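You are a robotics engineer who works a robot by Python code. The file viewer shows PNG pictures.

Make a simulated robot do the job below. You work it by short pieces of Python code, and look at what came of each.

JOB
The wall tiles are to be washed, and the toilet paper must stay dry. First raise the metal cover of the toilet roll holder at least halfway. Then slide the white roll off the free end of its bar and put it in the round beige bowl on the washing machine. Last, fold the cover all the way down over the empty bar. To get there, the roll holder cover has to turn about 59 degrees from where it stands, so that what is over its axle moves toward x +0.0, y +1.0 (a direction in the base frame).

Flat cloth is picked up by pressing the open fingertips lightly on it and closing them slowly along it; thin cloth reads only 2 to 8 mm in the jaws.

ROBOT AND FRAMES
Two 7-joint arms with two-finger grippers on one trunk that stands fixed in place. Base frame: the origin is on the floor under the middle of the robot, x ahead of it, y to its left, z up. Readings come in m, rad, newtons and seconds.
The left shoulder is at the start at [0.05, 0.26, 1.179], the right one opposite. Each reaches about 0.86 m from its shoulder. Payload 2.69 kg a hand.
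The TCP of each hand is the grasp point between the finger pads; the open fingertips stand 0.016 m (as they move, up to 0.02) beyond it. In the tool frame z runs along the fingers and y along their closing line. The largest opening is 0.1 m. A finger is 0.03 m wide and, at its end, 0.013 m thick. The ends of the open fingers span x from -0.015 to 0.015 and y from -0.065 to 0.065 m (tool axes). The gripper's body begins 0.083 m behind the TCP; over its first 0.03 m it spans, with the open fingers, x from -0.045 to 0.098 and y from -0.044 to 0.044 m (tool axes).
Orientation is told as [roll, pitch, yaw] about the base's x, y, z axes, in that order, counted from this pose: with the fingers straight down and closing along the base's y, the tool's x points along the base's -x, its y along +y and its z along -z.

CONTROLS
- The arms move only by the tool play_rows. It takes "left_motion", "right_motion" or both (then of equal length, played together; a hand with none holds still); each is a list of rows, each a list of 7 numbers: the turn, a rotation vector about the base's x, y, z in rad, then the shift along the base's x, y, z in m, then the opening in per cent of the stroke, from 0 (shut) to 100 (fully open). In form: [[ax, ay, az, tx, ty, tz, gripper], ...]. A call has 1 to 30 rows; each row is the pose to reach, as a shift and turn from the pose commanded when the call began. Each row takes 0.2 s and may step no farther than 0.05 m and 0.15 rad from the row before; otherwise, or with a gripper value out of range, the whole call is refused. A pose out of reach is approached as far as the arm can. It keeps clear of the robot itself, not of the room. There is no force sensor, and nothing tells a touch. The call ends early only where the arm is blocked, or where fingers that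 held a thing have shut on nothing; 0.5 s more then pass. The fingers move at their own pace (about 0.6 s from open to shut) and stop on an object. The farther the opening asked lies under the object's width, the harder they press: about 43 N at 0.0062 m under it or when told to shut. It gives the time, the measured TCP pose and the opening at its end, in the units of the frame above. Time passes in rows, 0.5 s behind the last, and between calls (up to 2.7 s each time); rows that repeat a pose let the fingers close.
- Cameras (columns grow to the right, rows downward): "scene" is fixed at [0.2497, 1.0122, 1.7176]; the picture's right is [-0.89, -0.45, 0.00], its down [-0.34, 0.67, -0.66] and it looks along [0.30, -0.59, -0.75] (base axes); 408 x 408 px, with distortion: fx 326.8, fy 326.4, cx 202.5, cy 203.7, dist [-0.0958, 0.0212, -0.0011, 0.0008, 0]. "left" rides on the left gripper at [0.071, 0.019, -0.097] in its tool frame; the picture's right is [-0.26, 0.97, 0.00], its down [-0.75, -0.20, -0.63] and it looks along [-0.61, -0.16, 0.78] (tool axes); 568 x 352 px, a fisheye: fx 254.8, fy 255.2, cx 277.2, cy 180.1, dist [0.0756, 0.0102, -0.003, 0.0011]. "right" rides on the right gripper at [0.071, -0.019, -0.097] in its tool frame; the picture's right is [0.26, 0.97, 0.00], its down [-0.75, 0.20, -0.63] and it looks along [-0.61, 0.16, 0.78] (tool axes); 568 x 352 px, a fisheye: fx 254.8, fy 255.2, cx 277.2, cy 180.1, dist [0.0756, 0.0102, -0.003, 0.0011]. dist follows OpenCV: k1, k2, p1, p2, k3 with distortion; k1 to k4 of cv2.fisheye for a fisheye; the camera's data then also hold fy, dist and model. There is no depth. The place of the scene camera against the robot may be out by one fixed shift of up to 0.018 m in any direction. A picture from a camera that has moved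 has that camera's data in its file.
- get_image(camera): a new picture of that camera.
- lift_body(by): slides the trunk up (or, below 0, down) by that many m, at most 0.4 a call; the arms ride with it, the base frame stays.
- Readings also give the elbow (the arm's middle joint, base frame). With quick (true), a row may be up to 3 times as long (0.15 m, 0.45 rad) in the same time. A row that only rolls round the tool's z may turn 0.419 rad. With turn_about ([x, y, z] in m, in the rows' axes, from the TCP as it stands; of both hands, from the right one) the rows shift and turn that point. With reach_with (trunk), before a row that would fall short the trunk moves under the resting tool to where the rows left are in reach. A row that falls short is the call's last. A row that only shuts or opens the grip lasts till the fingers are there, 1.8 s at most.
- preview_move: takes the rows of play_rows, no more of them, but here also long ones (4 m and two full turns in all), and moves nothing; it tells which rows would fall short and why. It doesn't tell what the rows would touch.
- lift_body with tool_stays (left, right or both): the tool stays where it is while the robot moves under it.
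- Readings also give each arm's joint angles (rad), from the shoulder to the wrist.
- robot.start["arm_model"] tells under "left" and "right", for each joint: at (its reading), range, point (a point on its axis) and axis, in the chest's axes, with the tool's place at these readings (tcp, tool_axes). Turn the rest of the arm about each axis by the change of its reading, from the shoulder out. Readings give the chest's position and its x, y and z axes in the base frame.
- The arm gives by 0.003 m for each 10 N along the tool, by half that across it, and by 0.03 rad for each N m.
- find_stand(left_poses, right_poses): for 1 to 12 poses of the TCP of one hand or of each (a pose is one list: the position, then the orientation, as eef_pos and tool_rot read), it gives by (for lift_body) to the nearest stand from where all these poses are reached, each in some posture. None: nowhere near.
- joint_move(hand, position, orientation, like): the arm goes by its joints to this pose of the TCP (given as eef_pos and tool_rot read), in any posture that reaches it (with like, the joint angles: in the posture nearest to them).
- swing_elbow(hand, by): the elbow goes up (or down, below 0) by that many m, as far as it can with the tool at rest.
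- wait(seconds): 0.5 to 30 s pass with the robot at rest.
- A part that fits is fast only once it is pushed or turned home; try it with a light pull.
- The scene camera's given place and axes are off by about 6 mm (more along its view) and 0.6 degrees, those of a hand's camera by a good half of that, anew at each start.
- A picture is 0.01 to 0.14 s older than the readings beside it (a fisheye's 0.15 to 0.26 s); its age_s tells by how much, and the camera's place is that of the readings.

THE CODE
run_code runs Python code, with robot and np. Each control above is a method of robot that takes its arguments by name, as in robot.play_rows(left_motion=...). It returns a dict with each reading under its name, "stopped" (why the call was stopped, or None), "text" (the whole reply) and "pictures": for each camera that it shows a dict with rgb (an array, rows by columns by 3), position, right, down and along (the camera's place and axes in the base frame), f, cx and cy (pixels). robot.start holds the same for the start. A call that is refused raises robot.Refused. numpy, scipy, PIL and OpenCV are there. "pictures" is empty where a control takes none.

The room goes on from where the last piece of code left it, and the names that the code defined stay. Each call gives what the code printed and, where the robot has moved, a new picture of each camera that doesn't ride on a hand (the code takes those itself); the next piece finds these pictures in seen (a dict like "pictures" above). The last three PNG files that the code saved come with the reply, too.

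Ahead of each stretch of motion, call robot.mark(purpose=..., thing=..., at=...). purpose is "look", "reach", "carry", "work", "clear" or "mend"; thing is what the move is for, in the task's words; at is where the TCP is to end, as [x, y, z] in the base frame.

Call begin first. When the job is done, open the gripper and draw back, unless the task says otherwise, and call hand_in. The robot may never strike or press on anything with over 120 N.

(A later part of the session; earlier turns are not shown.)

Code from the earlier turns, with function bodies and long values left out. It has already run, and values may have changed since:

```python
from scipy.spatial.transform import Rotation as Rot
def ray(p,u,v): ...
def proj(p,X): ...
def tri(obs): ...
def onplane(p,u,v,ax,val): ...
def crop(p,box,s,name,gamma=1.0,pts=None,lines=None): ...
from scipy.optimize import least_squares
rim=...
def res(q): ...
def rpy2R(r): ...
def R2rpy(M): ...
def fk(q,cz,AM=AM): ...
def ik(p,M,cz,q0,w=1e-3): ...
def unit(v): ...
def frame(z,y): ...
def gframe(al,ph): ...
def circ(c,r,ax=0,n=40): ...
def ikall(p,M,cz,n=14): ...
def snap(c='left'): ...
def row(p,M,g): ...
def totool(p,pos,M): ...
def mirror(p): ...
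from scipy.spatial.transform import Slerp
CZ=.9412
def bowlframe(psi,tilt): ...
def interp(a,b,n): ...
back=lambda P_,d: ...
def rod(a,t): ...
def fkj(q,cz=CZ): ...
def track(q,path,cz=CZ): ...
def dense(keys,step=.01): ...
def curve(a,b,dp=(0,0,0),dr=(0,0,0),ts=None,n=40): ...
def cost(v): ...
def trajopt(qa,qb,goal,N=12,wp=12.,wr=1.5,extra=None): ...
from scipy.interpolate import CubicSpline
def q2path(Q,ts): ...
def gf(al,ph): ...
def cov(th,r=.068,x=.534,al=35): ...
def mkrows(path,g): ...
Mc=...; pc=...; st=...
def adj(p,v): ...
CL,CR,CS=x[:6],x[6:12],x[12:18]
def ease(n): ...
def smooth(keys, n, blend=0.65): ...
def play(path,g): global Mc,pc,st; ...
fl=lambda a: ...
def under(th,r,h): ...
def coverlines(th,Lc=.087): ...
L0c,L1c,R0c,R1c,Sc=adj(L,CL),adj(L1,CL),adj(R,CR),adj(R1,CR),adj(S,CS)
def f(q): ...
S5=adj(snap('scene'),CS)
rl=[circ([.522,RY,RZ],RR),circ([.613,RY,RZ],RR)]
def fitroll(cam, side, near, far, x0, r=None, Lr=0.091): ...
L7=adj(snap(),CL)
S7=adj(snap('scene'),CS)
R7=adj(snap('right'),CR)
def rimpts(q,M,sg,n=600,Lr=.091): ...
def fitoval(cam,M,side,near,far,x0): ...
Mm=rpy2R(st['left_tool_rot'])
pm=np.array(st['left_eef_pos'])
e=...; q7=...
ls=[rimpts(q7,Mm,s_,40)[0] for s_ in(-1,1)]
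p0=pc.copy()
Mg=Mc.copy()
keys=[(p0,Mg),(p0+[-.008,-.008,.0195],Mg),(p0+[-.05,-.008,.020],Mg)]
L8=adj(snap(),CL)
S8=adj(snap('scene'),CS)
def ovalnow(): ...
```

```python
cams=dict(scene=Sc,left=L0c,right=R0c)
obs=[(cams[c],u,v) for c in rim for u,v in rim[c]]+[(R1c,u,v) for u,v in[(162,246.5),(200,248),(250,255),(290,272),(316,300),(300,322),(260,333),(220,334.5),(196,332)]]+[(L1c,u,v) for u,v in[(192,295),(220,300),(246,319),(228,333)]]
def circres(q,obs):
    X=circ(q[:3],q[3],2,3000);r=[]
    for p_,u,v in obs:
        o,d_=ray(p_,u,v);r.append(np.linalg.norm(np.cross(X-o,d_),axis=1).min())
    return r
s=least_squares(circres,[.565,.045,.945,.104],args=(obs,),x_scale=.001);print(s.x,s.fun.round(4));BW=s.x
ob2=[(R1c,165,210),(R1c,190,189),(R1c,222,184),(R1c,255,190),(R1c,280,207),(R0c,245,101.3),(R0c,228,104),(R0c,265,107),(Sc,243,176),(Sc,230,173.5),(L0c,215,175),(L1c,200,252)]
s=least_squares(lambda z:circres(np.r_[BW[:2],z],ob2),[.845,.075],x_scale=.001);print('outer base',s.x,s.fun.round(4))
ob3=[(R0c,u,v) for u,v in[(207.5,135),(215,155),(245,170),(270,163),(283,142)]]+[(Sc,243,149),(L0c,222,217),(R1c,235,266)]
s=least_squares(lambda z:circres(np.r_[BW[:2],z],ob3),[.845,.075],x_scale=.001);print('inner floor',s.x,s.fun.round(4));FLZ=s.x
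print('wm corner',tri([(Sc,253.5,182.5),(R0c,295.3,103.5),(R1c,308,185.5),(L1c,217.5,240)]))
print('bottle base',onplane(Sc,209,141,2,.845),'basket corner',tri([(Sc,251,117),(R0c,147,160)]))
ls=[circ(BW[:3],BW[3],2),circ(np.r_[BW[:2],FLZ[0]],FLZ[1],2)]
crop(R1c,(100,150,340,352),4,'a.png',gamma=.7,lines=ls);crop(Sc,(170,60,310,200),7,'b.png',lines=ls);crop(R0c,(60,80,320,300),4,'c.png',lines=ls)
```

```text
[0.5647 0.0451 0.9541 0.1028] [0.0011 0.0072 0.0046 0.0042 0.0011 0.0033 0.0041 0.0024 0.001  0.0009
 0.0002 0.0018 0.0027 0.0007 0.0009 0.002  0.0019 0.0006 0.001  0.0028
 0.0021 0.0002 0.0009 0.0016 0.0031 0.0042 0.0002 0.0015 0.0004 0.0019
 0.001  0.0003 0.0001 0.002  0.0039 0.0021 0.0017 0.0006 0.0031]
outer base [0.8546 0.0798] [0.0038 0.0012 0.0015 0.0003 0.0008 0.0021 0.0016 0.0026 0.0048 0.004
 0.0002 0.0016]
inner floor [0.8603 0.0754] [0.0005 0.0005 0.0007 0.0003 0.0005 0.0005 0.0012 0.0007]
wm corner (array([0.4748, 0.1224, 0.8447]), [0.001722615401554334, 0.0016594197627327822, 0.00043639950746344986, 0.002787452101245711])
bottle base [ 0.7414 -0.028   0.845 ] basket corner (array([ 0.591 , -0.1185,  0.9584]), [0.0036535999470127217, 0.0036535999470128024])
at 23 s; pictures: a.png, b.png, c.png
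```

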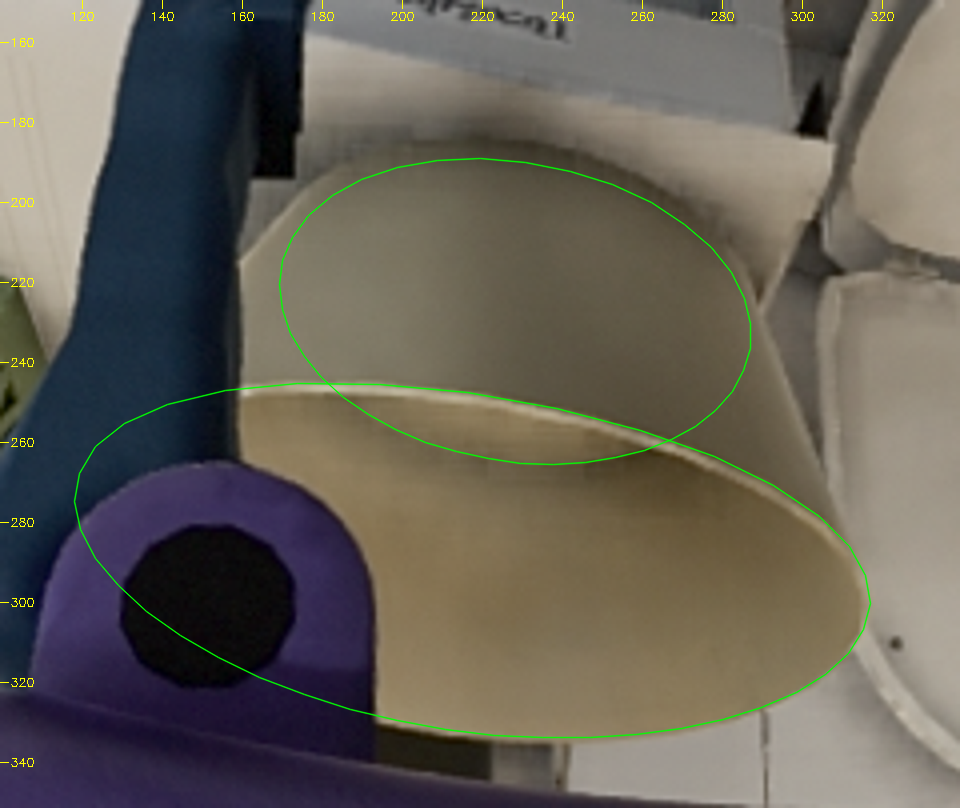

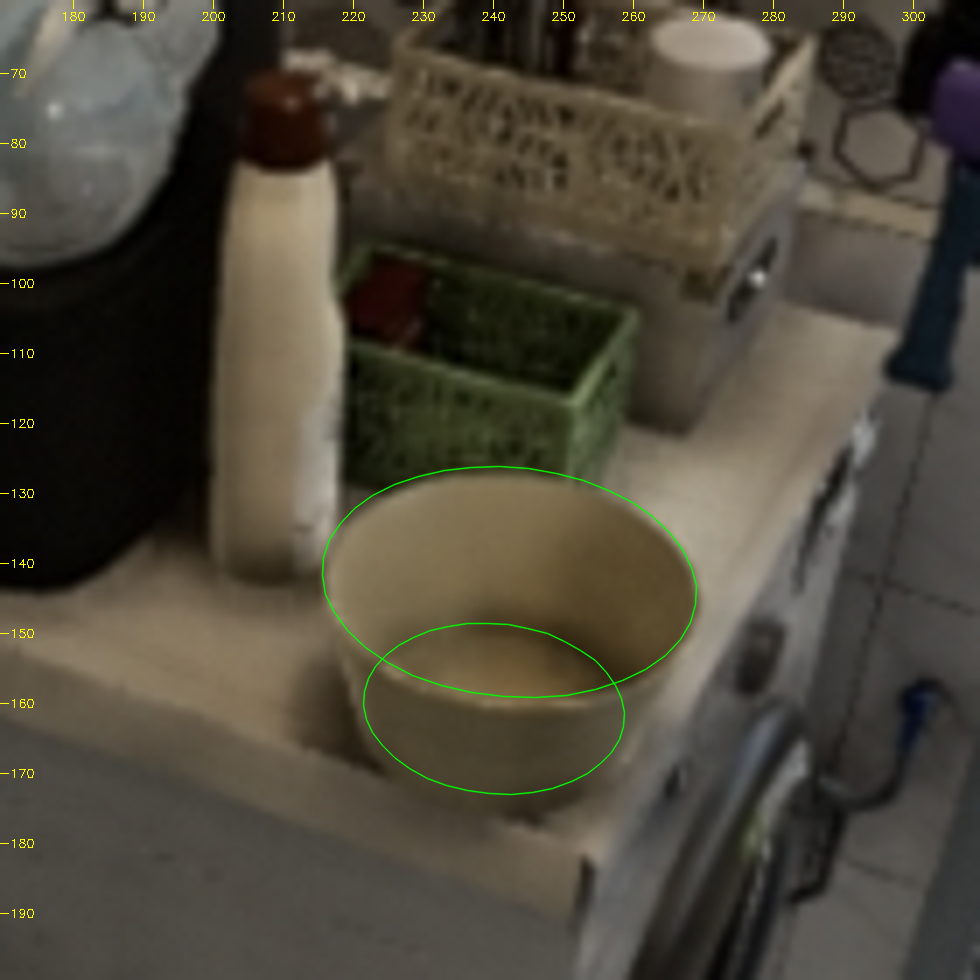

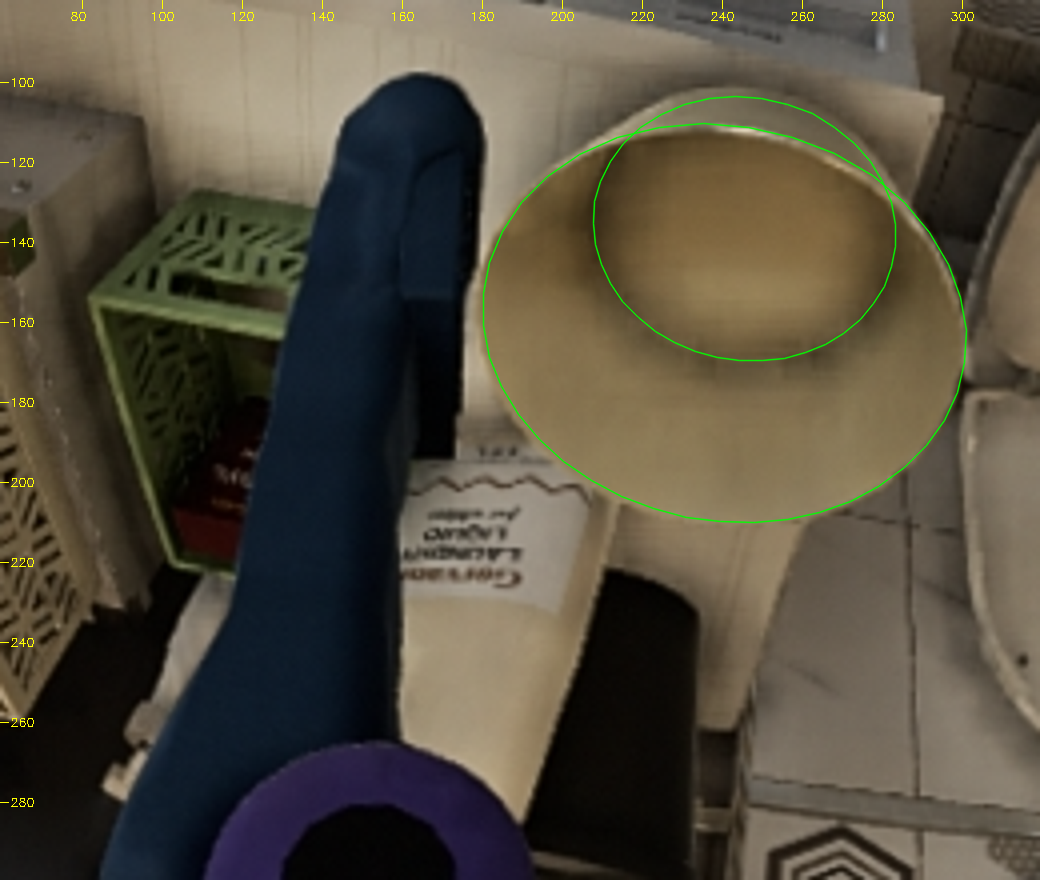

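```python
CT=Mm.T@(q7[:3]-pm)
OUT=(p0+[-.15,-.008,.021],Mg)
def place(psi,tilt=29,zc=.9075,shift=.008,side=0):
    u=np.array([np.cos(np.radians(psi)),np.sin(np.radians(psi)),0]);M=Rot.from_rotvec(u*np.radians(side)).as_matrix()@bowlframe(psi,tilt)
    return np.array([.565,.045,zc])+u*shift-M@CT,M
def segd(a,b,c,d_):
    t=np.linspace(0,1,25)[:,None];X=a+(b-a)*t;Y=c+(d_-c)*t;return np.linalg.norm(X[:,None]-Y[None],axis=2).min()
rt=np.array([.371,.061,.95]);rw=np.array([.371,.061,1.17])
def carry(psi,side=0):
    Hh=place(psi,zc=1.05,side=side);sl=Slerp([0,1],Rot.from_matrix([Mg,Hh[1]]))
    return [OUT,(np.array([.42,.70,.70]),sl(.12).as_matrix()),(np.array([.47,.45,.93]),sl(.5).as_matrix()),(np.array([.55,.22,1.06]),sl(.85).as_matrix()),Hh]
qn=np.array(st['left_joint angles'])
for psi,side in ((-40,0),(-50,0),(-60,0),(-75,0),(-45,-10)):
    ks=carry(psi,side);path=interp((pc,Mc),OUT,8)+smooth(ks,70,0)+interp(ks[-1],place(psi,side=side),10)
    Q=track(qn,path);F=[fkj(q) for q in Q]
    print(psi,side,'clear',round(min(min(segd(f[2][3],f[2][5],rt,rw),segd(f[2][5],f[0],rt,rw)) for f in F),3))
    for i in (7,20,35,50,65,77,87):print('  ',Q[i].round(2),F[i][2][3],F[i][2][5])
    print(robot.preview_move(left_motion=mkrows([OUT]+smooth(ks,22)+[place(psi,side=side)],0))['text'])
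```

```text
-40 0 clear 0.122
   [ 0.58  1.42 -1.4   1.27 -0.28 -0.75 -2.06] [0.0898 0.5835 0.8861] [0.3011 0.653  0.6552]
   [ 0.71  1.75 -1.23  1.91  0.21 -0.91 -2.55] [0.0297 0.5882 0.9749] [0.3034 0.5511 0.8121]
   [ 0.91  1.69 -0.77  2.17  0.93 -1.33 -3.06] [0.0401 0.5894 0.9671] [0.3271 0.4491 0.9937]
   [ 1.38  0.99 -0.62  1.94  1.13 -2.04 -3.14] [0.2397 0.53   0.9217] [0.3815 0.3518 1.1474]
   [ 1.66  0.47 -0.68  1.48  1.2  -2.1  -3.  ] [0.3474 0.3979 0.9836] [0.4587 0.2426 1.2411]
   [ 1.7   0.14 -0.71  1.28  1.2  -1.97 -2.85] [0.374  0.2923 0.9983] [0.4814 0.113  1.2415]
   [ 1.37  0.26 -0.79  1.6   1.1  -1.83 -2.78] [0.3692 0.3296 0.8908] [0.4814 0.113  1.099 ]
left hand would fall short: row 20, 21, 22, 23, 24 (row 20: joint 2 at its end (1 is at the shoulder); short by 0.03 m and 0.035 rad; another posture of the arm reaches the last pose; with reach_with the robot looks for a place from which the rows are in reach)
-50 0 clear 0.139
   [ 0.58  1.42 -1.4   1.27 -0.28 -0.75 -2.06] [0.0898 0.5835 0.8861] [0.3011 0.653  0.6552]
   [ 0.71  1.75 -1.23  1.91  0.21 -0.89 -2.57] [0.0283 0.5879 0.9769] [0.3016 0.5533 0.8129]
   [ 0.88  1.71 -0.75  2.16  0.97 -1.28 -3.13] [0.0341 0.5886 0.9734] [0.3248 0.4552 0.9954]
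   [ 1.37  1.   -0.59  1.92  1.17 -2.02 -3.25] [0.2366 0.532  0.9193] [0.3818 0.362  1.1491]
   [ 1.66  0.48 -0.66  1.45  1.26 -2.09 -3.15] [0.3464 0.4005 0.9824] [0.4659 0.2556 1.2423]
   [ 1.7   0.15 -0.69  1.24  1.26 -1.95 -3.02] [0.3738 0.2956 0.9972] [0.4945 0.1265 1.2415]
   [ 1.36  0.26 -0.76  1.56  1.18 -1.81 -2.97] [0.3681 0.333  0.8887] [0.4945 0.1265 1.099 ]
left hand would fall short: row 13, 14, 15, 16, 17, 18, 19, 20, 21, 22, 23, 24 (row 13: joint 7 at its end (1 is at the shoulder); short by 0.058 m and 0.122 rad; another posture of the arm reaches the last pose; with reach_with the robot looks for a place from which the rows are in reach)
-60 0 clear 0.156
   [ 0.58  1.42 -1.4   1.27 -0.28 -0.75 -2.06] [0.0898 0.5835 0.8861] [0.3011 0.653  0.6552]
   [ 0.7   1.76 -1.23  1.91  0.21 -0.87 -2.58] [0.0269 0.5876 0.9788] [0.2998 0.5554 0.8137]
   [ 0.84  1.74 -0.73  2.15  1.01 -1.23 -3.21] [0.0287 0.5876 0.9801] [0.3228 0.4611 0.997 ]
   [ 1.35  1.01 -0.56  1.91  1.21 -2.01 -3.36] [0.235  0.5328 0.9167] [0.3831 0.3716 1.1509]
   [ 1.65  0.48 -0.64  1.41  1.31 -2.09 -3.3 ] [0.3463 0.4008 0.9819] [0.4746 0.267  1.2435]
   [ 1.7   0.15 -0.68  1.18  1.32 -1.95 -3.21] [0.3738 0.2954 0.9977] [0.5097 0.1375 1.2414]
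   [ 1.36  0.26 -0.73  1.51  1.24 -1.81 -3.16] [0.368  0.3328 0.8878] [0.5097 0.1375 1.099 ]
left hand would fall short: row 12, 13, 14, 15, 16, 17, 18, 19, 20, 21, 22, 23, 24 (row 12: joint 2, 7 at its end (1 is at the shoulder); short by 0.04 m and 0.07 rad; another posture of the arm reaches the last pose; with reach_with the robot looks for a place from which the rows are in reach)
-75 0 clear 0.174
   [ 0.58  1.42 -1.4   1.27 -0.28 -0.75 -2.06] [0.0898 0.5835 0.8861] [0.3011 0.653  0.6552]
   [ 0.69  1.77 -1.23  1.91  0.2  -0.84 -2.61] [0.0251 0.5871 0.9817] [0.2973 0.5583 0.8148]
   [ 0.79  1.78 -0.69  2.14  1.07 -1.15 -3.32] [0.0216 0.5855 0.9913] [0.3204 0.4694 0.9994]
   [ 1.32  1.   -0.51  1.87  1.26 -2.01 -3.53] [0.2357 0.532  0.9123] [0.3866 0.3846 1.1537]
   [ 1.66  0.46 -0.62  1.33  1.36 -2.1  -3.53] [0.3479 0.3972 0.9828] [0.4903 0.2806 1.2453]
   [ 1.71  0.12 -0.65  1.06  1.4  -1.98 -3.49] [0.3735 0.2886 1.0028] [0.5355 0.1487 1.2414]
   [ 1.36  0.24 -0.7   1.4   1.33 -1.84 -3.46] [0.3698 0.3261 0.8896] [0.5355 0.1487 1.0989]
left hand would fall short: row 11, 12, 13, 14, 15, 16, 17, 18, 19, 20, 21, 22, 23, 24 (row 11: joint 2, 7 at its end (1 is at the shoulder); short by 0.006 m and 0.017 rad; another posture of the arm reaches the last pose; with reach_with the robot looks for a place from which the rows are in reach)
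-45 -10 clear 0.161
   [ 0.58  1.42 -1.4   1.27 -0.28 -0.75 -2.06] [0.0898 0.5835 0.8861] [0.3011 0.653  0.6552]
   [ 0.71  1.75 -1.22  1.91  0.25 -0.89 -2.59] [0.0283 0.5879 0.9767] [0.3041 0.5539 0.8169]
   [ 0.9   1.68 -0.74  2.13  1.03 -1.33 -3.13] [0.0407 0.5894 0.9673] [0.3314 0.4589 1.003 ]
   [ 1.39  0.99 -0.6   1.86  1.23 -2.05 -3.17] [0.2408 0.5293 0.9227] [0.3925 0.3709 1.1565]
   [ 1.66  0.47 -0.64  1.38  1.33 -2.09 -3.03] [0.3466 0.3996 0.9837] [0.4802 0.2701 1.2448]
   [ 1.68  0.15 -0.66  1.19  1.34 -1.93 -2.89] [0.3741 0.2984 0.9938] [0.5111 0.1436 1.2388]
   [ 1.35  0.27 -0.72  1.51  1.26 -1.79 -2.86] [0.3667 0.3355 0.8839] [0.5112 0.1436 1.0963]
left hand would fall short: row 12, 13, 14, 15, 16, 17, 18, 19, 20, 21, 22, 23, 24 (row 12: joint 7 at its end (1 is at the shoulder); short by 0.026 m and 0.052 rad; another posture of the arm reaches the last pose; with reach_with the robot looks for a place from which the rows are in reach)
at 23 s; pictures: scene
```

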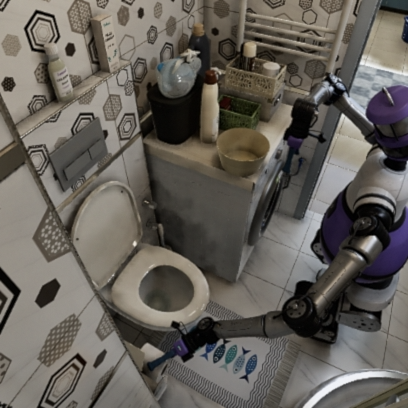

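```python
PSI=-65
CLR=(np.array([.40,.72,.64]),Mg)
ks=[(pc,Mc),OUT,CLR];path,_=dense(ks);qc=track(qn,path)[-1];print(qc.round(2))
Hh=place(PSI,zc=1.055)
for tgt in (Hh,(Hh[0]+[0,.15,.0],Hh[1])):
    qb,e=ik(*tgt,CZ,np.array([2.,.5,-1.6,1.2,-1.3,1.3,-.1]));print(qb.round(2),e)
    for t in np.linspace(0,1,11):
        a,b,c,_=fkj(qc+(qb-qc)*t);u=unit(tgt[0]-CLR[0]);print('  ',a,b[:,2].round(2),c[3],round(np.linalg.norm(np.cross(a-CLR[0],u)),3))
qo=track(qn,interp((pc,Mc),OUT,10))[-1]
qb,e=ik(*Hh,CZ,np.array([2.,.5,-1.6,1.2,-1.3,1.3,-.1]))
for wp,wr in ((6,2),(12,2),(12,.5)):
    QA,c=trajopt(qo,qb,Hh,wp=wp,wr=wr)
    for q in QA[::2]:print(q.round(2),fkj(q)[0])
    print(robot.preview_move(left_motion=mkrows([OUT]+q2path(QA,np.linspace(0,1,25)[1:])+[place(PSI)],0))['text'])
```

```text
[ 0.6   1.59 -1.38  1.74 -0.16 -1.04 -2.21]
[ 2.09  0.34 -1.47  1.13 -1.1   1.53 -0.22] 3.5965397984562093e-06
   [0.4  0.72 0.64] [ 0.54  0.77 -0.34] [0.06   0.5903 0.9333] 0.0
   [0.5029 0.6466 0.6428] [ 0.77  0.52 -0.36] [0.0891 0.5862 0.9047] 0.096
   [0.5908 0.5576 0.6729] [ 0.92  0.23 -0.32] [0.1256 0.577  0.8858] 0.168
   [0.6551 0.4603 0.723 ] [ 0.97 -0.08 -0.24] [0.1666 0.5628 0.8782] 0.21
   [0.6918 0.3621 0.7837] [ 0.91 -0.38 -0.18] [0.2088 0.5439 0.8827] 0.223
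   [0.7019 0.2706 0.8456] [ 0.77 -0.62 -0.17] [0.249  0.5206 0.8992] 0.211
   [0.6906 0.1917 0.9021] [ 0.59 -0.78 -0.23] [0.2839 0.4932 0.9268] 0.181
   [0.6651 0.1297 0.9502] [ 0.41 -0.84 -0.36] [0.3106 0.4621 0.9636] 0.14
   [0.6324 0.0866 0.9908] [ 0.27 -0.8  -0.54] [0.327  0.4279 1.007 ] 0.096
   [0.597  0.0617 1.0281] [ 0.2  -0.66 -0.72] [0.3317 0.3911 1.0541] 0.05
   [0.56   0.0519 1.0672] [ 0.2  -0.44 -0.87] [0.324  0.3522 1.1015] 0.0
[ 2.09  0.64 -1.47  1.2  -1.07  1.64 -0.42] 3.4201972381669708e-06
   [0.4  0.72 0.64] [ 0.54  0.77 -0.34] [0.06   0.5903 0.9333] 0.0
   [0.4959 0.6569 0.6497] [ 0.77  0.53 -0.36] [0.0824 0.5877 0.9119] 0.087
   [0.5765 0.581  0.6824] [ 0.91  0.25 -0.32] [0.1105 0.5821 0.8977] 0.151
   [0.6351 0.4989 0.7311] [ 0.97 -0.05 -0.26] [0.1424 0.5735 0.8919] 0.189
   [0.669  0.4174 0.7874] [ 0.92 -0.33 -0.21] [0.176  0.5622 0.8953] 0.202
   [0.6798 0.3431 0.8438] [ 0.8  -0.56 -0.21] [0.2087 0.5481 0.9081] 0.193
   [0.6723 0.2816 0.8954] [ 0.64 -0.72 -0.27] [0.2384 0.5314 0.9298] 0.17
   [0.6525 0.2364 0.9408] [ 0.47 -0.79 -0.39] [0.2629 0.5123 0.9596] 0.137
   [0.6257 0.209  0.9818] [ 0.33 -0.76 -0.56] [0.2802 0.4908 0.9958] 0.099
   [0.5949 0.1986 1.0224] [ 0.24 -0.64 -0.73] [0.2891 0.4673 1.0367] 0.054
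   [0.56   0.2019 1.0672] [ 0.2  -0.44 -0.87] [0.2885 0.442  1.0802] 0.0
[ 0.58  1.42 -1.4   1.27 -0.28 -0.75 -2.06] [0.4127 0.8101 0.5853]
[ 0.81  1.56 -1.52  1.39 -0.61 -0.27 -1.8 ] [0.4692 0.7388 0.6248]
[ 1.13  1.58 -1.56  1.47 -0.97  0.22 -1.47] [0.5224 0.6417 0.6851]
[ 1.47  1.45 -1.57  1.54 -1.21  0.68 -1.12] [0.5703 0.5179 0.7667]
[ 1.76  1.17 -1.59  1.55 -1.27  1.05 -0.76] [0.598  0.3719 0.8656]
[ 1.97  0.79 -1.58  1.42 -1.18  1.31 -0.46] [0.595  0.2135 0.9698]
[ 2.13  0.35 -1.53  1.13 -1.05  1.5  -0.23] [0.56   0.052  1.0671]
every row is in reach
[ 0.58  1.42 -1.4   1.27 -0.28 -0.75 -2.06] [0.4127 0.8101 0.5853]
[ 0.75  1.69 -1.45  1.6  -0.63 -0.28 -1.77] [0.4477 0.7037 0.6539]
[ 1.03  1.76 -1.41  1.75 -1.01  0.25 -1.39] [0.4796 0.5863 0.7299]
[ 1.37  1.61 -1.37  1.84 -1.24  0.75 -0.99] [0.5098 0.4599 0.8112]
[ 1.68  1.27 -1.38  1.81 -1.3   1.13 -0.62] [0.5348 0.3271 0.8964]
[ 1.9   0.83 -1.4   1.58 -1.23  1.38 -0.34] [0.552  0.1904 0.9828]
[ 2.06  0.34 -1.4   1.13 -1.15  1.56 -0.2 ] [0.5599 0.0521 1.0671]
every row is in reach
[ 0.58  1.42 -1.4   1.27 -0.28 -0.75 -2.06] [0.4127 0.8101 0.5853]
[ 0.83  1.7  -1.49  1.62 -0.42 -0.21 -1.8 ] [0.453  0.689  0.6578]
[ 1.14  1.74 -1.53  1.73 -0.54  0.29 -1.53] [0.4851 0.5621 0.7358]
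[ 1.46  1.59 -1.56  1.74 -0.64  0.71 -1.23] [0.5115 0.4339 0.8167]
[ 1.76  1.26 -1.61  1.65 -0.71  1.03 -0.91] [0.5327 0.306  0.8997]
[ 2.03  0.82 -1.68  1.45 -0.78  1.26 -0.6 ] [0.5487 0.1787 0.9836]
[ 2.25  0.34 -1.75  1.13 -0.86  1.4  -0.3 ] [0.5599 0.052  1.0671]
every row is in reach
at 23 s; pictures: scene
```

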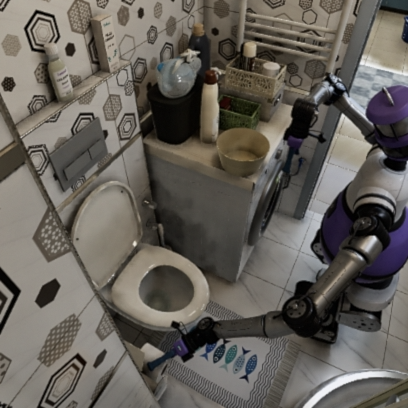

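```python
robot.mark(purpose='work',thing='white roll',at=fl(OUT[0]))
play(smooth([(pc,Mc),OUT],8),0)
L9=adj(snap(),CL);S9=adj(snap('scene'),CS)
crop(S9,(120,325,220,408),10,'a.png',lines=ovalnow());crop(L9,(0,0,568,352),2,'b.png',lines=ovalnow())
qn=np.array(st['left_joint angles'])
Hh=place(PSI,zc=1.045)
QA,c=trajopt(qn,qb,Hh,wp=12,wr=2)
ts=.7*ease(28)+.3*np.linspace(0,1,29)[1:]
base=q2path(QA,ts);e0=pc-fkj(qn)[0]
bump=CubicSpline([0,.25,.55,.82,1],[[0,0,0],[-.02,0,.005],[-.025,0,.055],[-.005,0,.075],[0,0,0]])
cpath=[(p_+bump(t)+e0*(1-t),M_) for (p_,M_),t in zip(base,ts)];cpath[-1]=Hh
rimc=circ(BW[:3],BW[3],2,100)
for p_,M_ in cpath:
    q=q7.copy();q[:3]=p_+M_@CT;X=np.concatenate([rimpts(q,M_,s_,40)[0] for s_ in(-1,0,1)])
    print(p_,'low',X[:,2].min().round(3),'rim',np.linalg.norm(X[:,None]-rimc[None],axis=2).min().round(3),'maxx',X[:,0].max().round(3),'maxy',X[:,1].max().round(3),'cam',(p_+M_@[.09,.02,-.1]).round(2))
print(robot.preview_move(left_motion=mkrows(cpath+[place(PSI)],0))['text'])
```

```text
stopped None pos [0.4136, 0.8087, 0.5848] err [ 0.0009 -0.0014 -0.0005] roterr [-0.0022 -0.0029 -0.0002] w 0.0775 q [0.565, 1.422, -1.386, 1.272, -0.279, -0.754, -2.059] elbow [0.0887, 0.5853, 0.8838] chest [-0.0012, 0.0009, 0.9426]
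[0.4147 0.8024 0.589 ] low 0.543 rim 0.71 maxx 0.481 maxy 0.866 cam [0.43 0.67 0.63]
[0.417  0.7919 0.5943] low 0.548 rim 0.695 maxx 0.486 maxy 0.856 cam [0.43 0.66 0.64]
[0.4198 0.7785 0.6016] low 0.556 rim 0.677 maxx 0.493 maxy 0.843 cam [0.42 0.65 0.65]
[0.423  0.7622 0.6111] low 0.564 rim 0.654 maxx 0.499 maxy 0.827 cam [0.41 0.64 0.67]
[0.4265 0.743  0.6231] low 0.574 rim 0.628 maxx 0.506 maxy 0.808 cam [0.41 0.62 0.68]
[0.4304 0.7209 0.6378] low 0.587 rim 0.598 maxx 0.512 maxy 0.785 cam [0.4  0.61 0.7 ]
[0.4347 0.6961 0.6554] low 0.603 rim 0.565 maxx 0.519 maxy 0.759 cam [0.39 0.59 0.73]
[0.4394 0.6687 0.676 ] low 0.621 rim 0.529 maxx 0.524 maxy 0.73 cam [0.39 0.57 0.76]
[0.4448 0.6388 0.6994] low 0.643 rim 0.49 maxx 0.53 maxy 0.697 cam [0.39 0.55 0.79]
[0.4508 0.6065 0.7257] low 0.667 rim 0.449 maxx 0.535 maxy 0.662 cam [0.39 0.53 0.82]
[0.4576 0.5722 0.7545] low 0.694 rim 0.405 maxx 0.54 maxy 0.625 cam [0.39 0.51 0.85]
[0.4652 0.536  0.7854] low 0.724 rim 0.359 maxx 0.545 maxy 0.587 cam [0.4  0.48 0.89]
[0.4736 0.4984 0.8179] low 0.755 rim 0.312 maxx 0.551 maxy 0.547 cam [0.41 0.45 0.93]
[0.4827 0.4598 0.8516] low 0.788 rim 0.265 maxx 0.558 maxy 0.507 cam [0.42 0.42 0.97]
[0.4924 0.4206 0.8857] low 0.821 rim 0.218 maxx 0.565 maxy 0.466 cam [0.43 0.39 1.  ]
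[0.5026 0.3813 0.9195] low 0.855 rim 0.173 maxx 0.573 maxy 0.426 cam [0.45 0.35 1.04]
[0.5129 0.3423 0.9517] low 0.887 rim 0.129 maxx 0.581 maxy 0.386 cam [0.47 0.31 1.08]
[0.5227 0.3042 0.9811] low 0.916 rim 0.089 maxx 0.589 maxy 0.347 cam [0.48 0.28 1.11]
[0.5316 0.2674 1.0065] low 0.942 rim 0.054 maxx 0.596 maxy 0.31 cam [0.5  0.24 1.13]
[0.5395 0.2323 1.0274] low 0.963 rim 0.028 maxx 0.603 maxy 0.274 cam [0.51 0.2  1.16]
[0.546  0.1993 1.0434] low 0.979 rim 0.029 maxx 0.609 maxy 0.241 cam [0.52 0.17 1.17]
[0.5511 0.1688 1.0546] low 0.991 rim 0.038 maxx 0.613 maxy 0.211 cam [0.53 0.14 1.19]
[0.5549 0.1411 1.0613] low 0.998 rim 0.048 maxx 0.617 maxy 0.183 cam [0.54 0.11 1.19]
[0.5575 0.1164 1.0644] low 1.0 rim 0.047 maxx 0.619 maxy 0.158 cam [0.54 0.08 1.2 ]
[0.5591 0.095  1.0645] low 0.999 rim 0.053 maxx 0.62 maxy 0.137 cam [0.55 0.06 1.2 ]
[0.5598 0.077  1.0627] low 0.997 rim 0.061 maxx 0.621 maxy 0.119 cam [0.55 0.04 1.19]
[0.56   0.0627 1.06  ] low 0.993 rim 0.068 maxx 0.621 maxy 0.105 cam [0.55 0.03 1.19]
[0.56   0.0519 1.0572] low 0.99 rim 0.063 maxx 0.621 maxy 0.095 cam [0.55 0.02 1.19]
every row is in reach
at 26 s; pictures: scene, a.png, b.png
```

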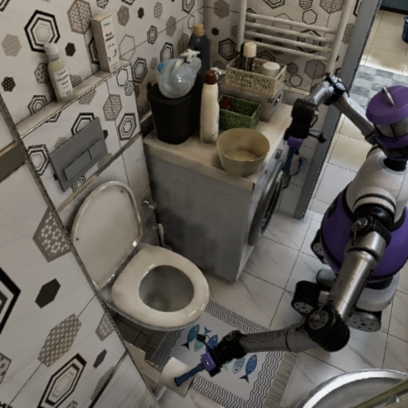

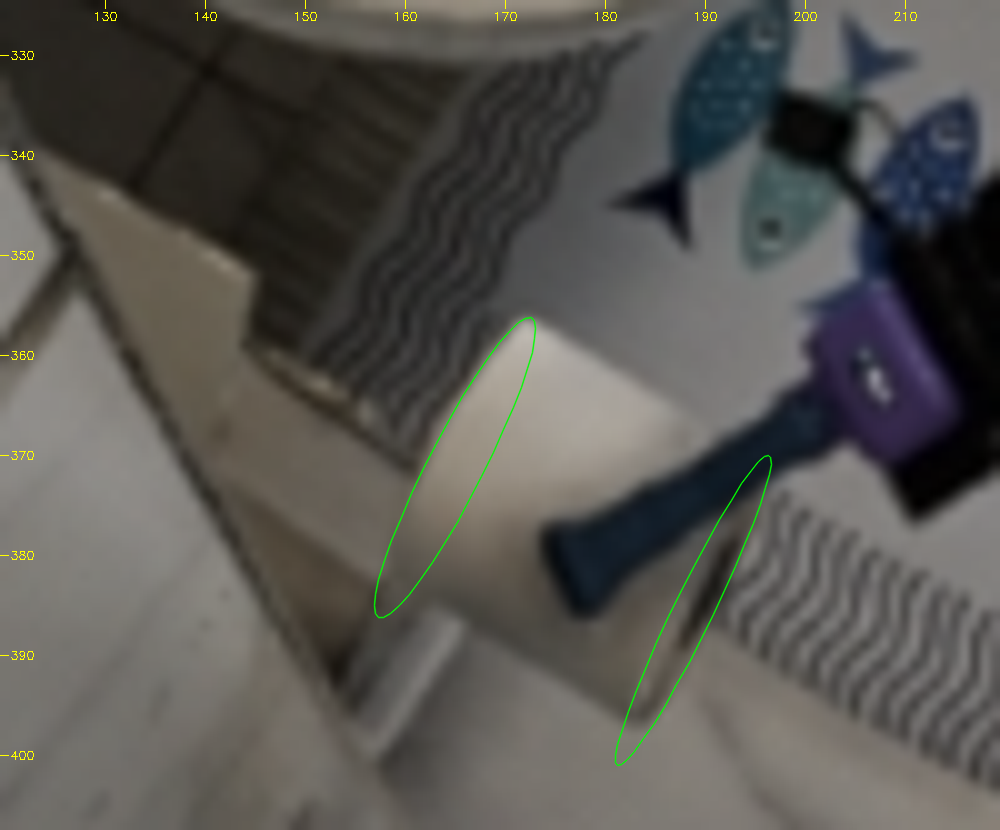

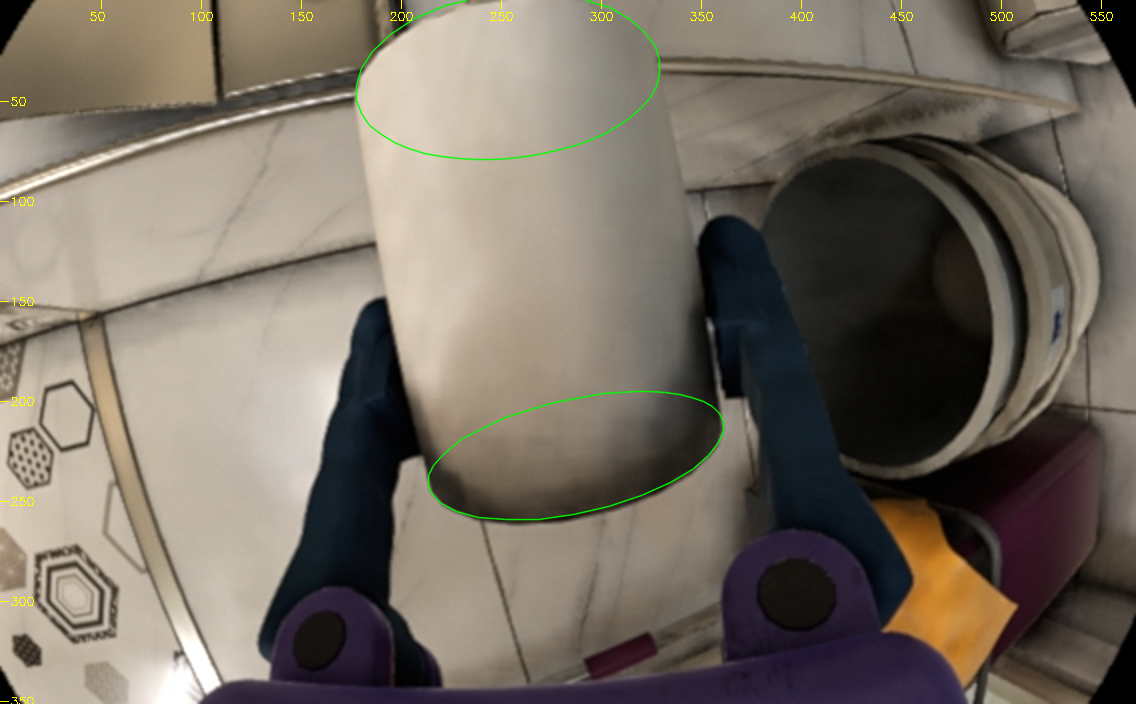

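```python
def resample(path,n,ramp=.18):
    Pn=np.array([a[0] for a in path]);Rs=Rot.from_matrix([a[1] for a in path])
    ds=np.maximum(np.linalg.norm(np.diff(Pn,axis=0),axis=1),(Rs[1:]*Rs[:-1].inv()).magnitude()/3);s=np.r_[0,np.cumsum(ds)]
    t=(np.arange(n)+.5)/n;v=np.minimum(1,np.minimum(t,1-t)/ramp);u=np.minimum(np.cumsum(v)/v.sum()*s[-1],s[-1])
    print('max step',np.diff(u).max())
    sl=Slerp(s,Rs);return [(np.array([np.interp(a,s,Pn[:,k]) for k in range(3)]),sl(a).as_matrix()) for a in u]
ts=np.linspace(0,1,101);base=q2path(QA,ts)
bump=CubicSpline([0,.25,.55,.8,1],[[0,0,0],[-.03,0,.012],[-.03,0,.07],[-.008,0,.095],[0,0,0]])
full=[(p_+bump(t)+e0*(1-t),M_) for (p_,M_),t in zip(base,ts)];full[0]=(pc,Mc);full[-1]=Hh
cpath=resample(full,30,.17)
cl=[]
for p_,M_ in full:
    q=q7.copy();q[:3]=p_+M_@CT;X=np.concatenate([rimpts(q,M_,s_,40)[0] for s_ in(-1,0,1)])
    cl.append([np.linalg.norm(X[:,None]-rimc[None],axis=2).min(),np.linalg.norm(X-[.507,.8215,.586],axis=1).min()])
print(np.min(cl,0))
tx=robot.preview_move(left_motion=mkrows(cpath,0))['text'];print(tx)
if 'every row' in tx:
    robot.mark(purpose='carry',thing='white roll',at=fl(place(PSI)[0]))
    play(cpath,0)
    L10=adj(snap(),CL);S10=adj(snap('scene'),CS);R10=adj(snap('right'),CR)
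    ls=[circ(BW[:3],BW[3],2),circ(np.r_[BW[:2],FLZ[0]],FLZ[1],2)]
    crop(L10,(0,0,568,352),2,'a.png',lines=ovalnow()+ls);crop(S10,(170,20,370,220),5,'b.png',lines=ls+ovalnow());crop(R10,(0,0,568,352),2,'c.png',gamma=.7,lines=ls)
```

```text
max step 0.0403529633146017
[0.04   0.0174]
every row is in reach
stopped None pos [0.5603, 0.0514, 1.057] err [ 0.0003 -0.0005 -0.0002] roterr [-0.0021  0.     -0.0036] w 0.0775 q [1.901, 0.314, -1.143, 1.164, -1.372, 1.669, -0.152] elbow [0.351, 0.3457, 1.0537] chest [0.001, 0.0001, 0.942]
at 32 s; pictures: scene, a.png, b.png, c.png
```

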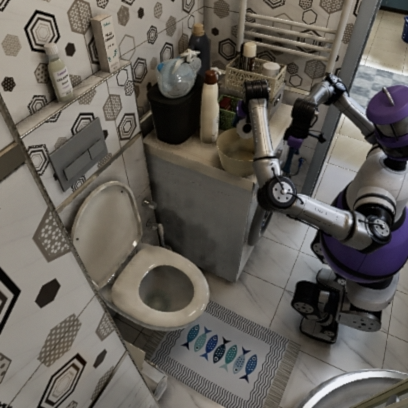

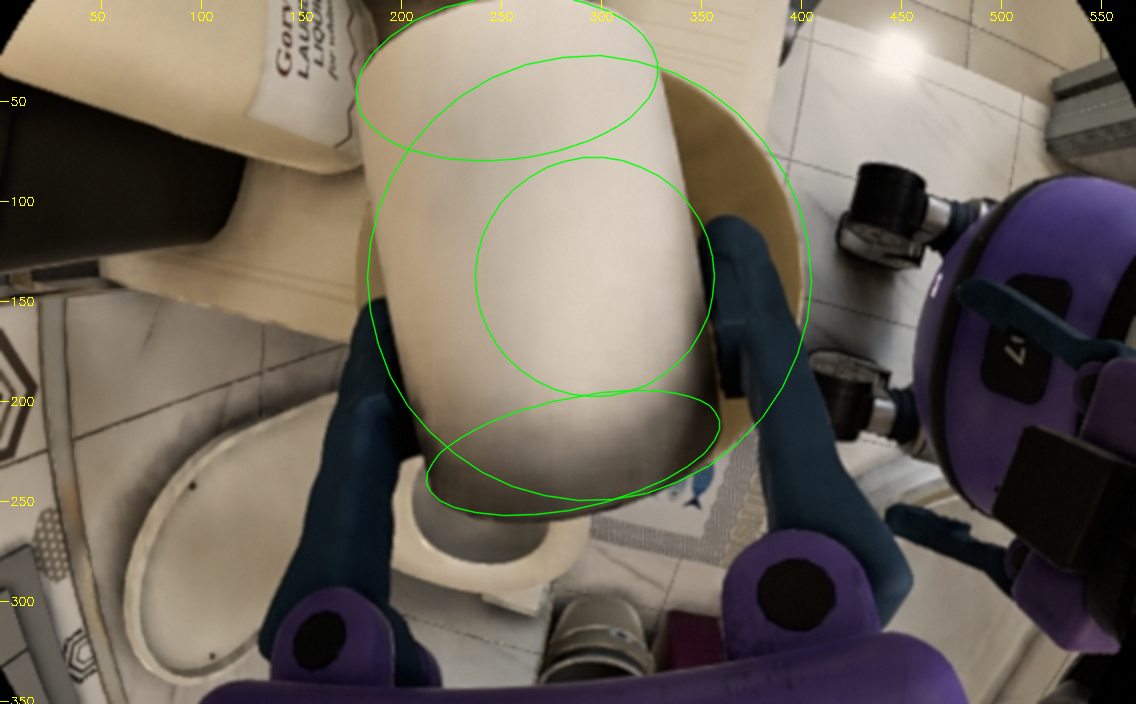

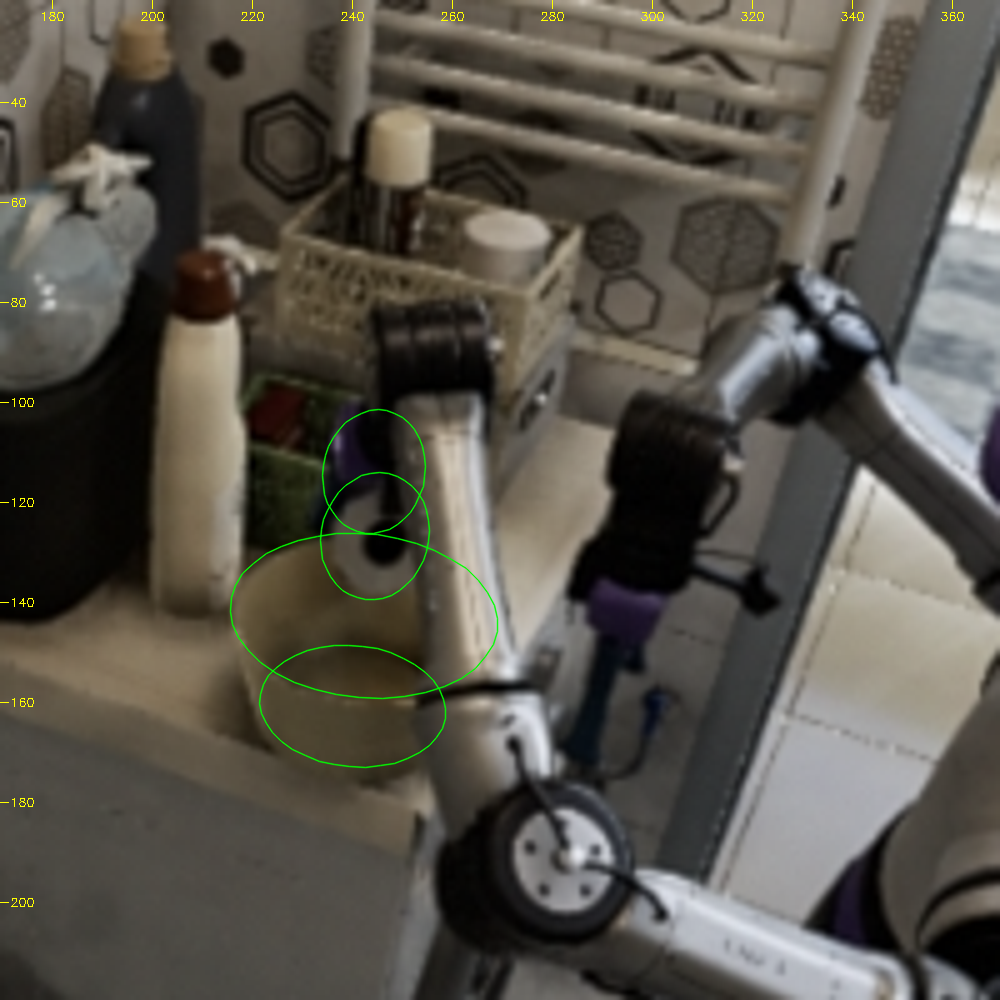

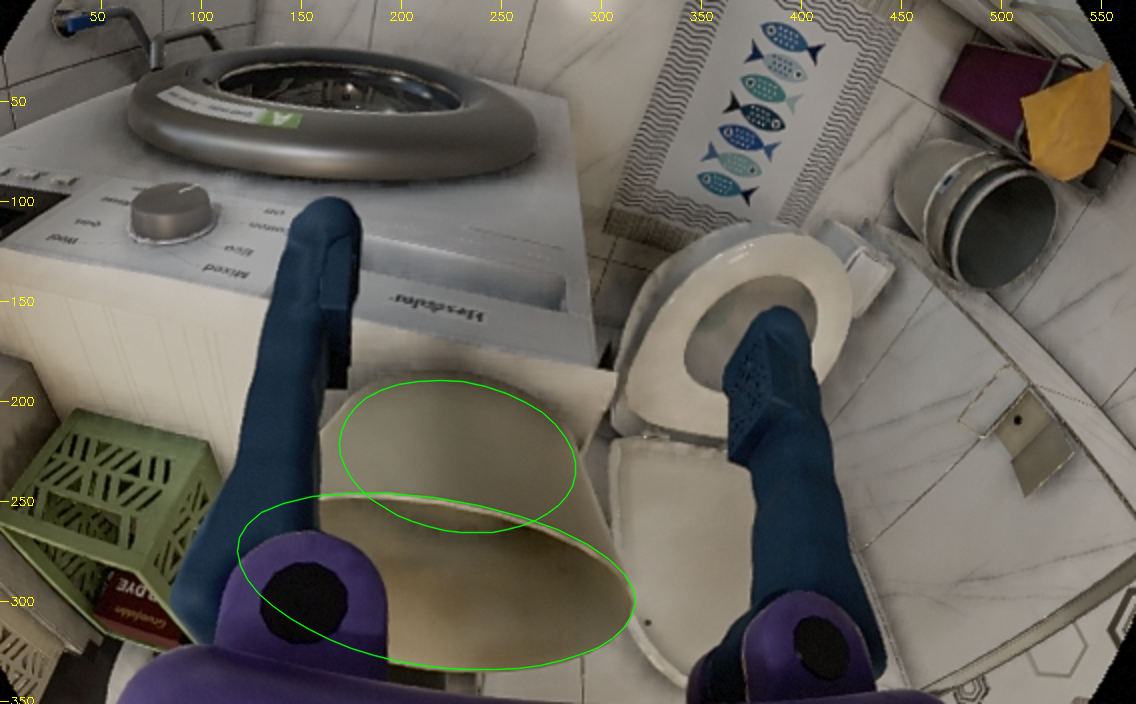

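```python
PL=place(PSI,zc=.902);PL=(PL[0]+[.004,.001,0],PL[1])
path=smooth([(pc,Mc),PL],11,.9)
tx=robot.preview_move(left_motion=mkrows(path,0))['text'];print(tx)
if 'every row' in tx:
    robot.mark(purpose='carry',thing='white roll',at=fl(PL[0]))
    play(path,0)
    L11=adj(snap(),CL);S11=adj(snap('scene'),CS);R11=adj(snap('right'),CR)
    crop(L11,(0,0,568,352),2,'a.png',lines=ovalnow()+ls);crop(S11,(190,80,310,200),8,'b.png');crop(R11,(100,150,400,352),4,'c.png',gamma=.7)
```

```text
every row is in reach
stopped None pos [0.5631, 0.0526, 0.9148] err [-0.0009 -0.0003  0.0006] roterr [-0.0021  0.     -0.0036] w 0.0775 q [1.646, 0.456, -1.218, 1.473, -1.489, 1.454, -0.094] elbow [0.3534, 0.3872, 0.9696] chest [0.001, 0.0001, 0.942]
at 35 s; pictures: scene, a.png, b.png, c.png
```

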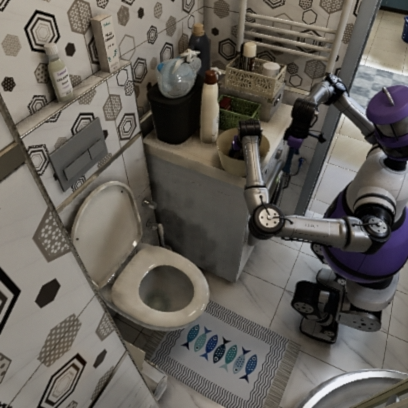

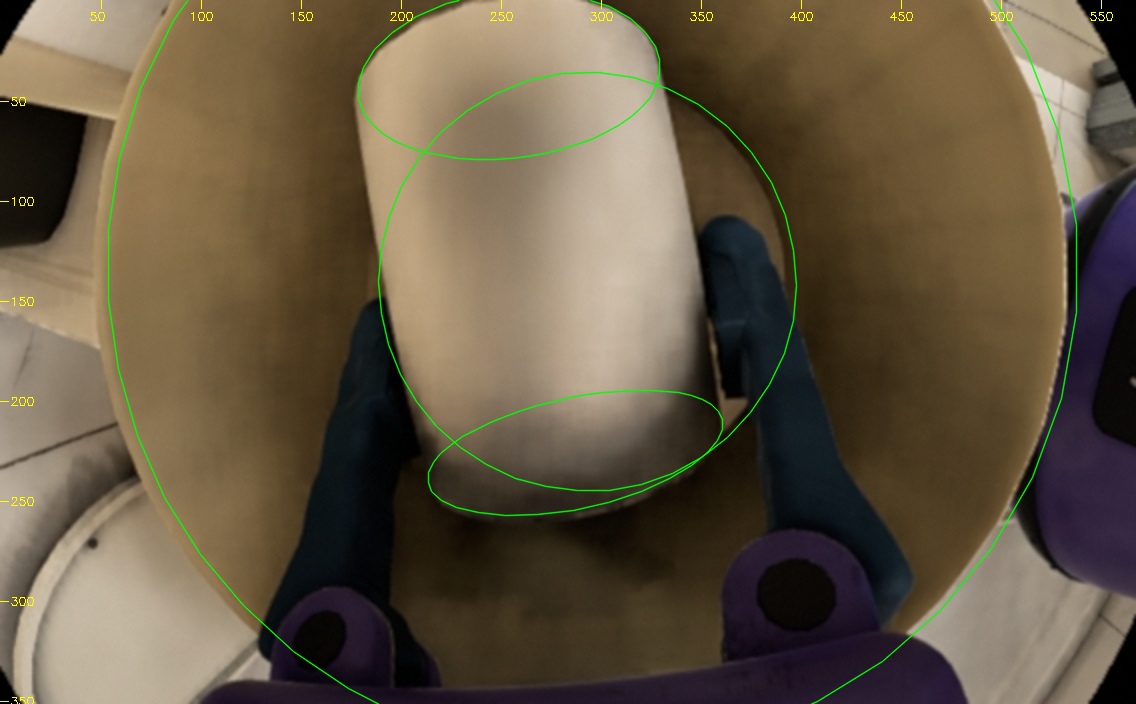

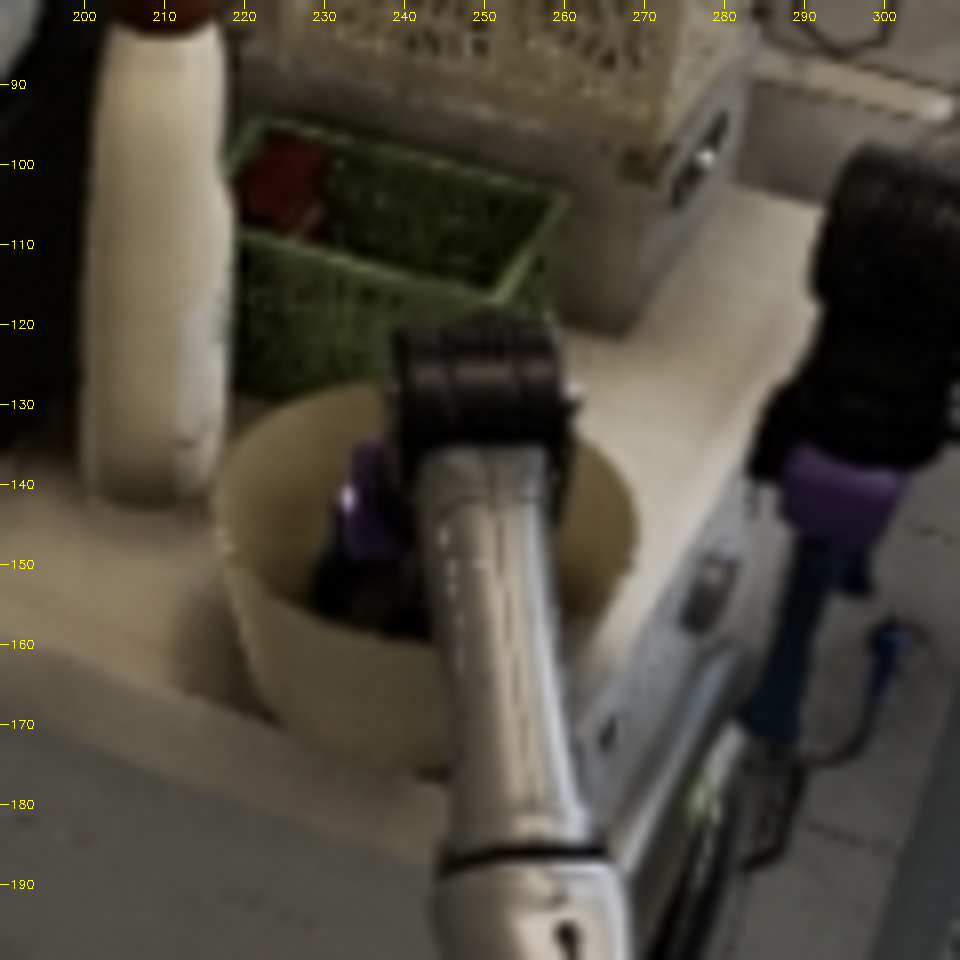

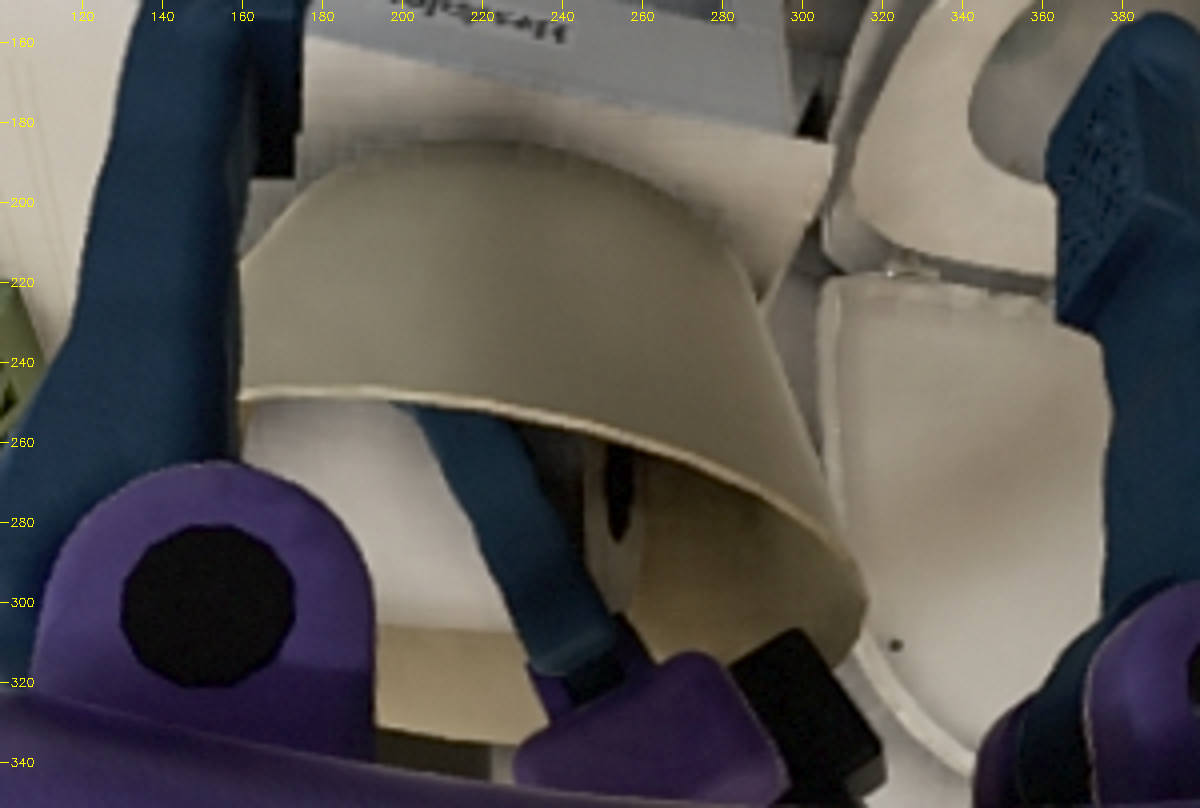

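```python
UP=(pc+np.array([-.015,.035,.115]),Mc)
path=[(pc,Mc)]*4+smooth([(pc,Mc),UP],8)
robot.mark(purpose='clear',thing='white roll',at=fl(UP[0]))
play(path,[84,92,100,100]+[100]*8)
L12=adj(snap(),CL);S12=adj(snap('scene'),CS);R12=adj(snap('right'),CR)
crop(L12,(0,0,568,352),2,'a.png');crop(S12,(190,80,310,200),8,'b.png');crop(R12,(100,150,400,352),4,'c.png',gamma=.7)
```

```text
stopped None pos [0.5473, 0.0892, 1.0298] err [-0.0017  0.0013  0.0006] roterr [-0.0013 -0.0016 -0.0026] w 0.1 q [1.829, 0.456, -1.127, 1.346, -1.365, 1.655, -0.129] elbow [0.3427, 0.3893, 1.0285] chest [0.0009, 0.0001, 0.942]
at 38 s; pictures: scene, a.png, b.png, c.png
```

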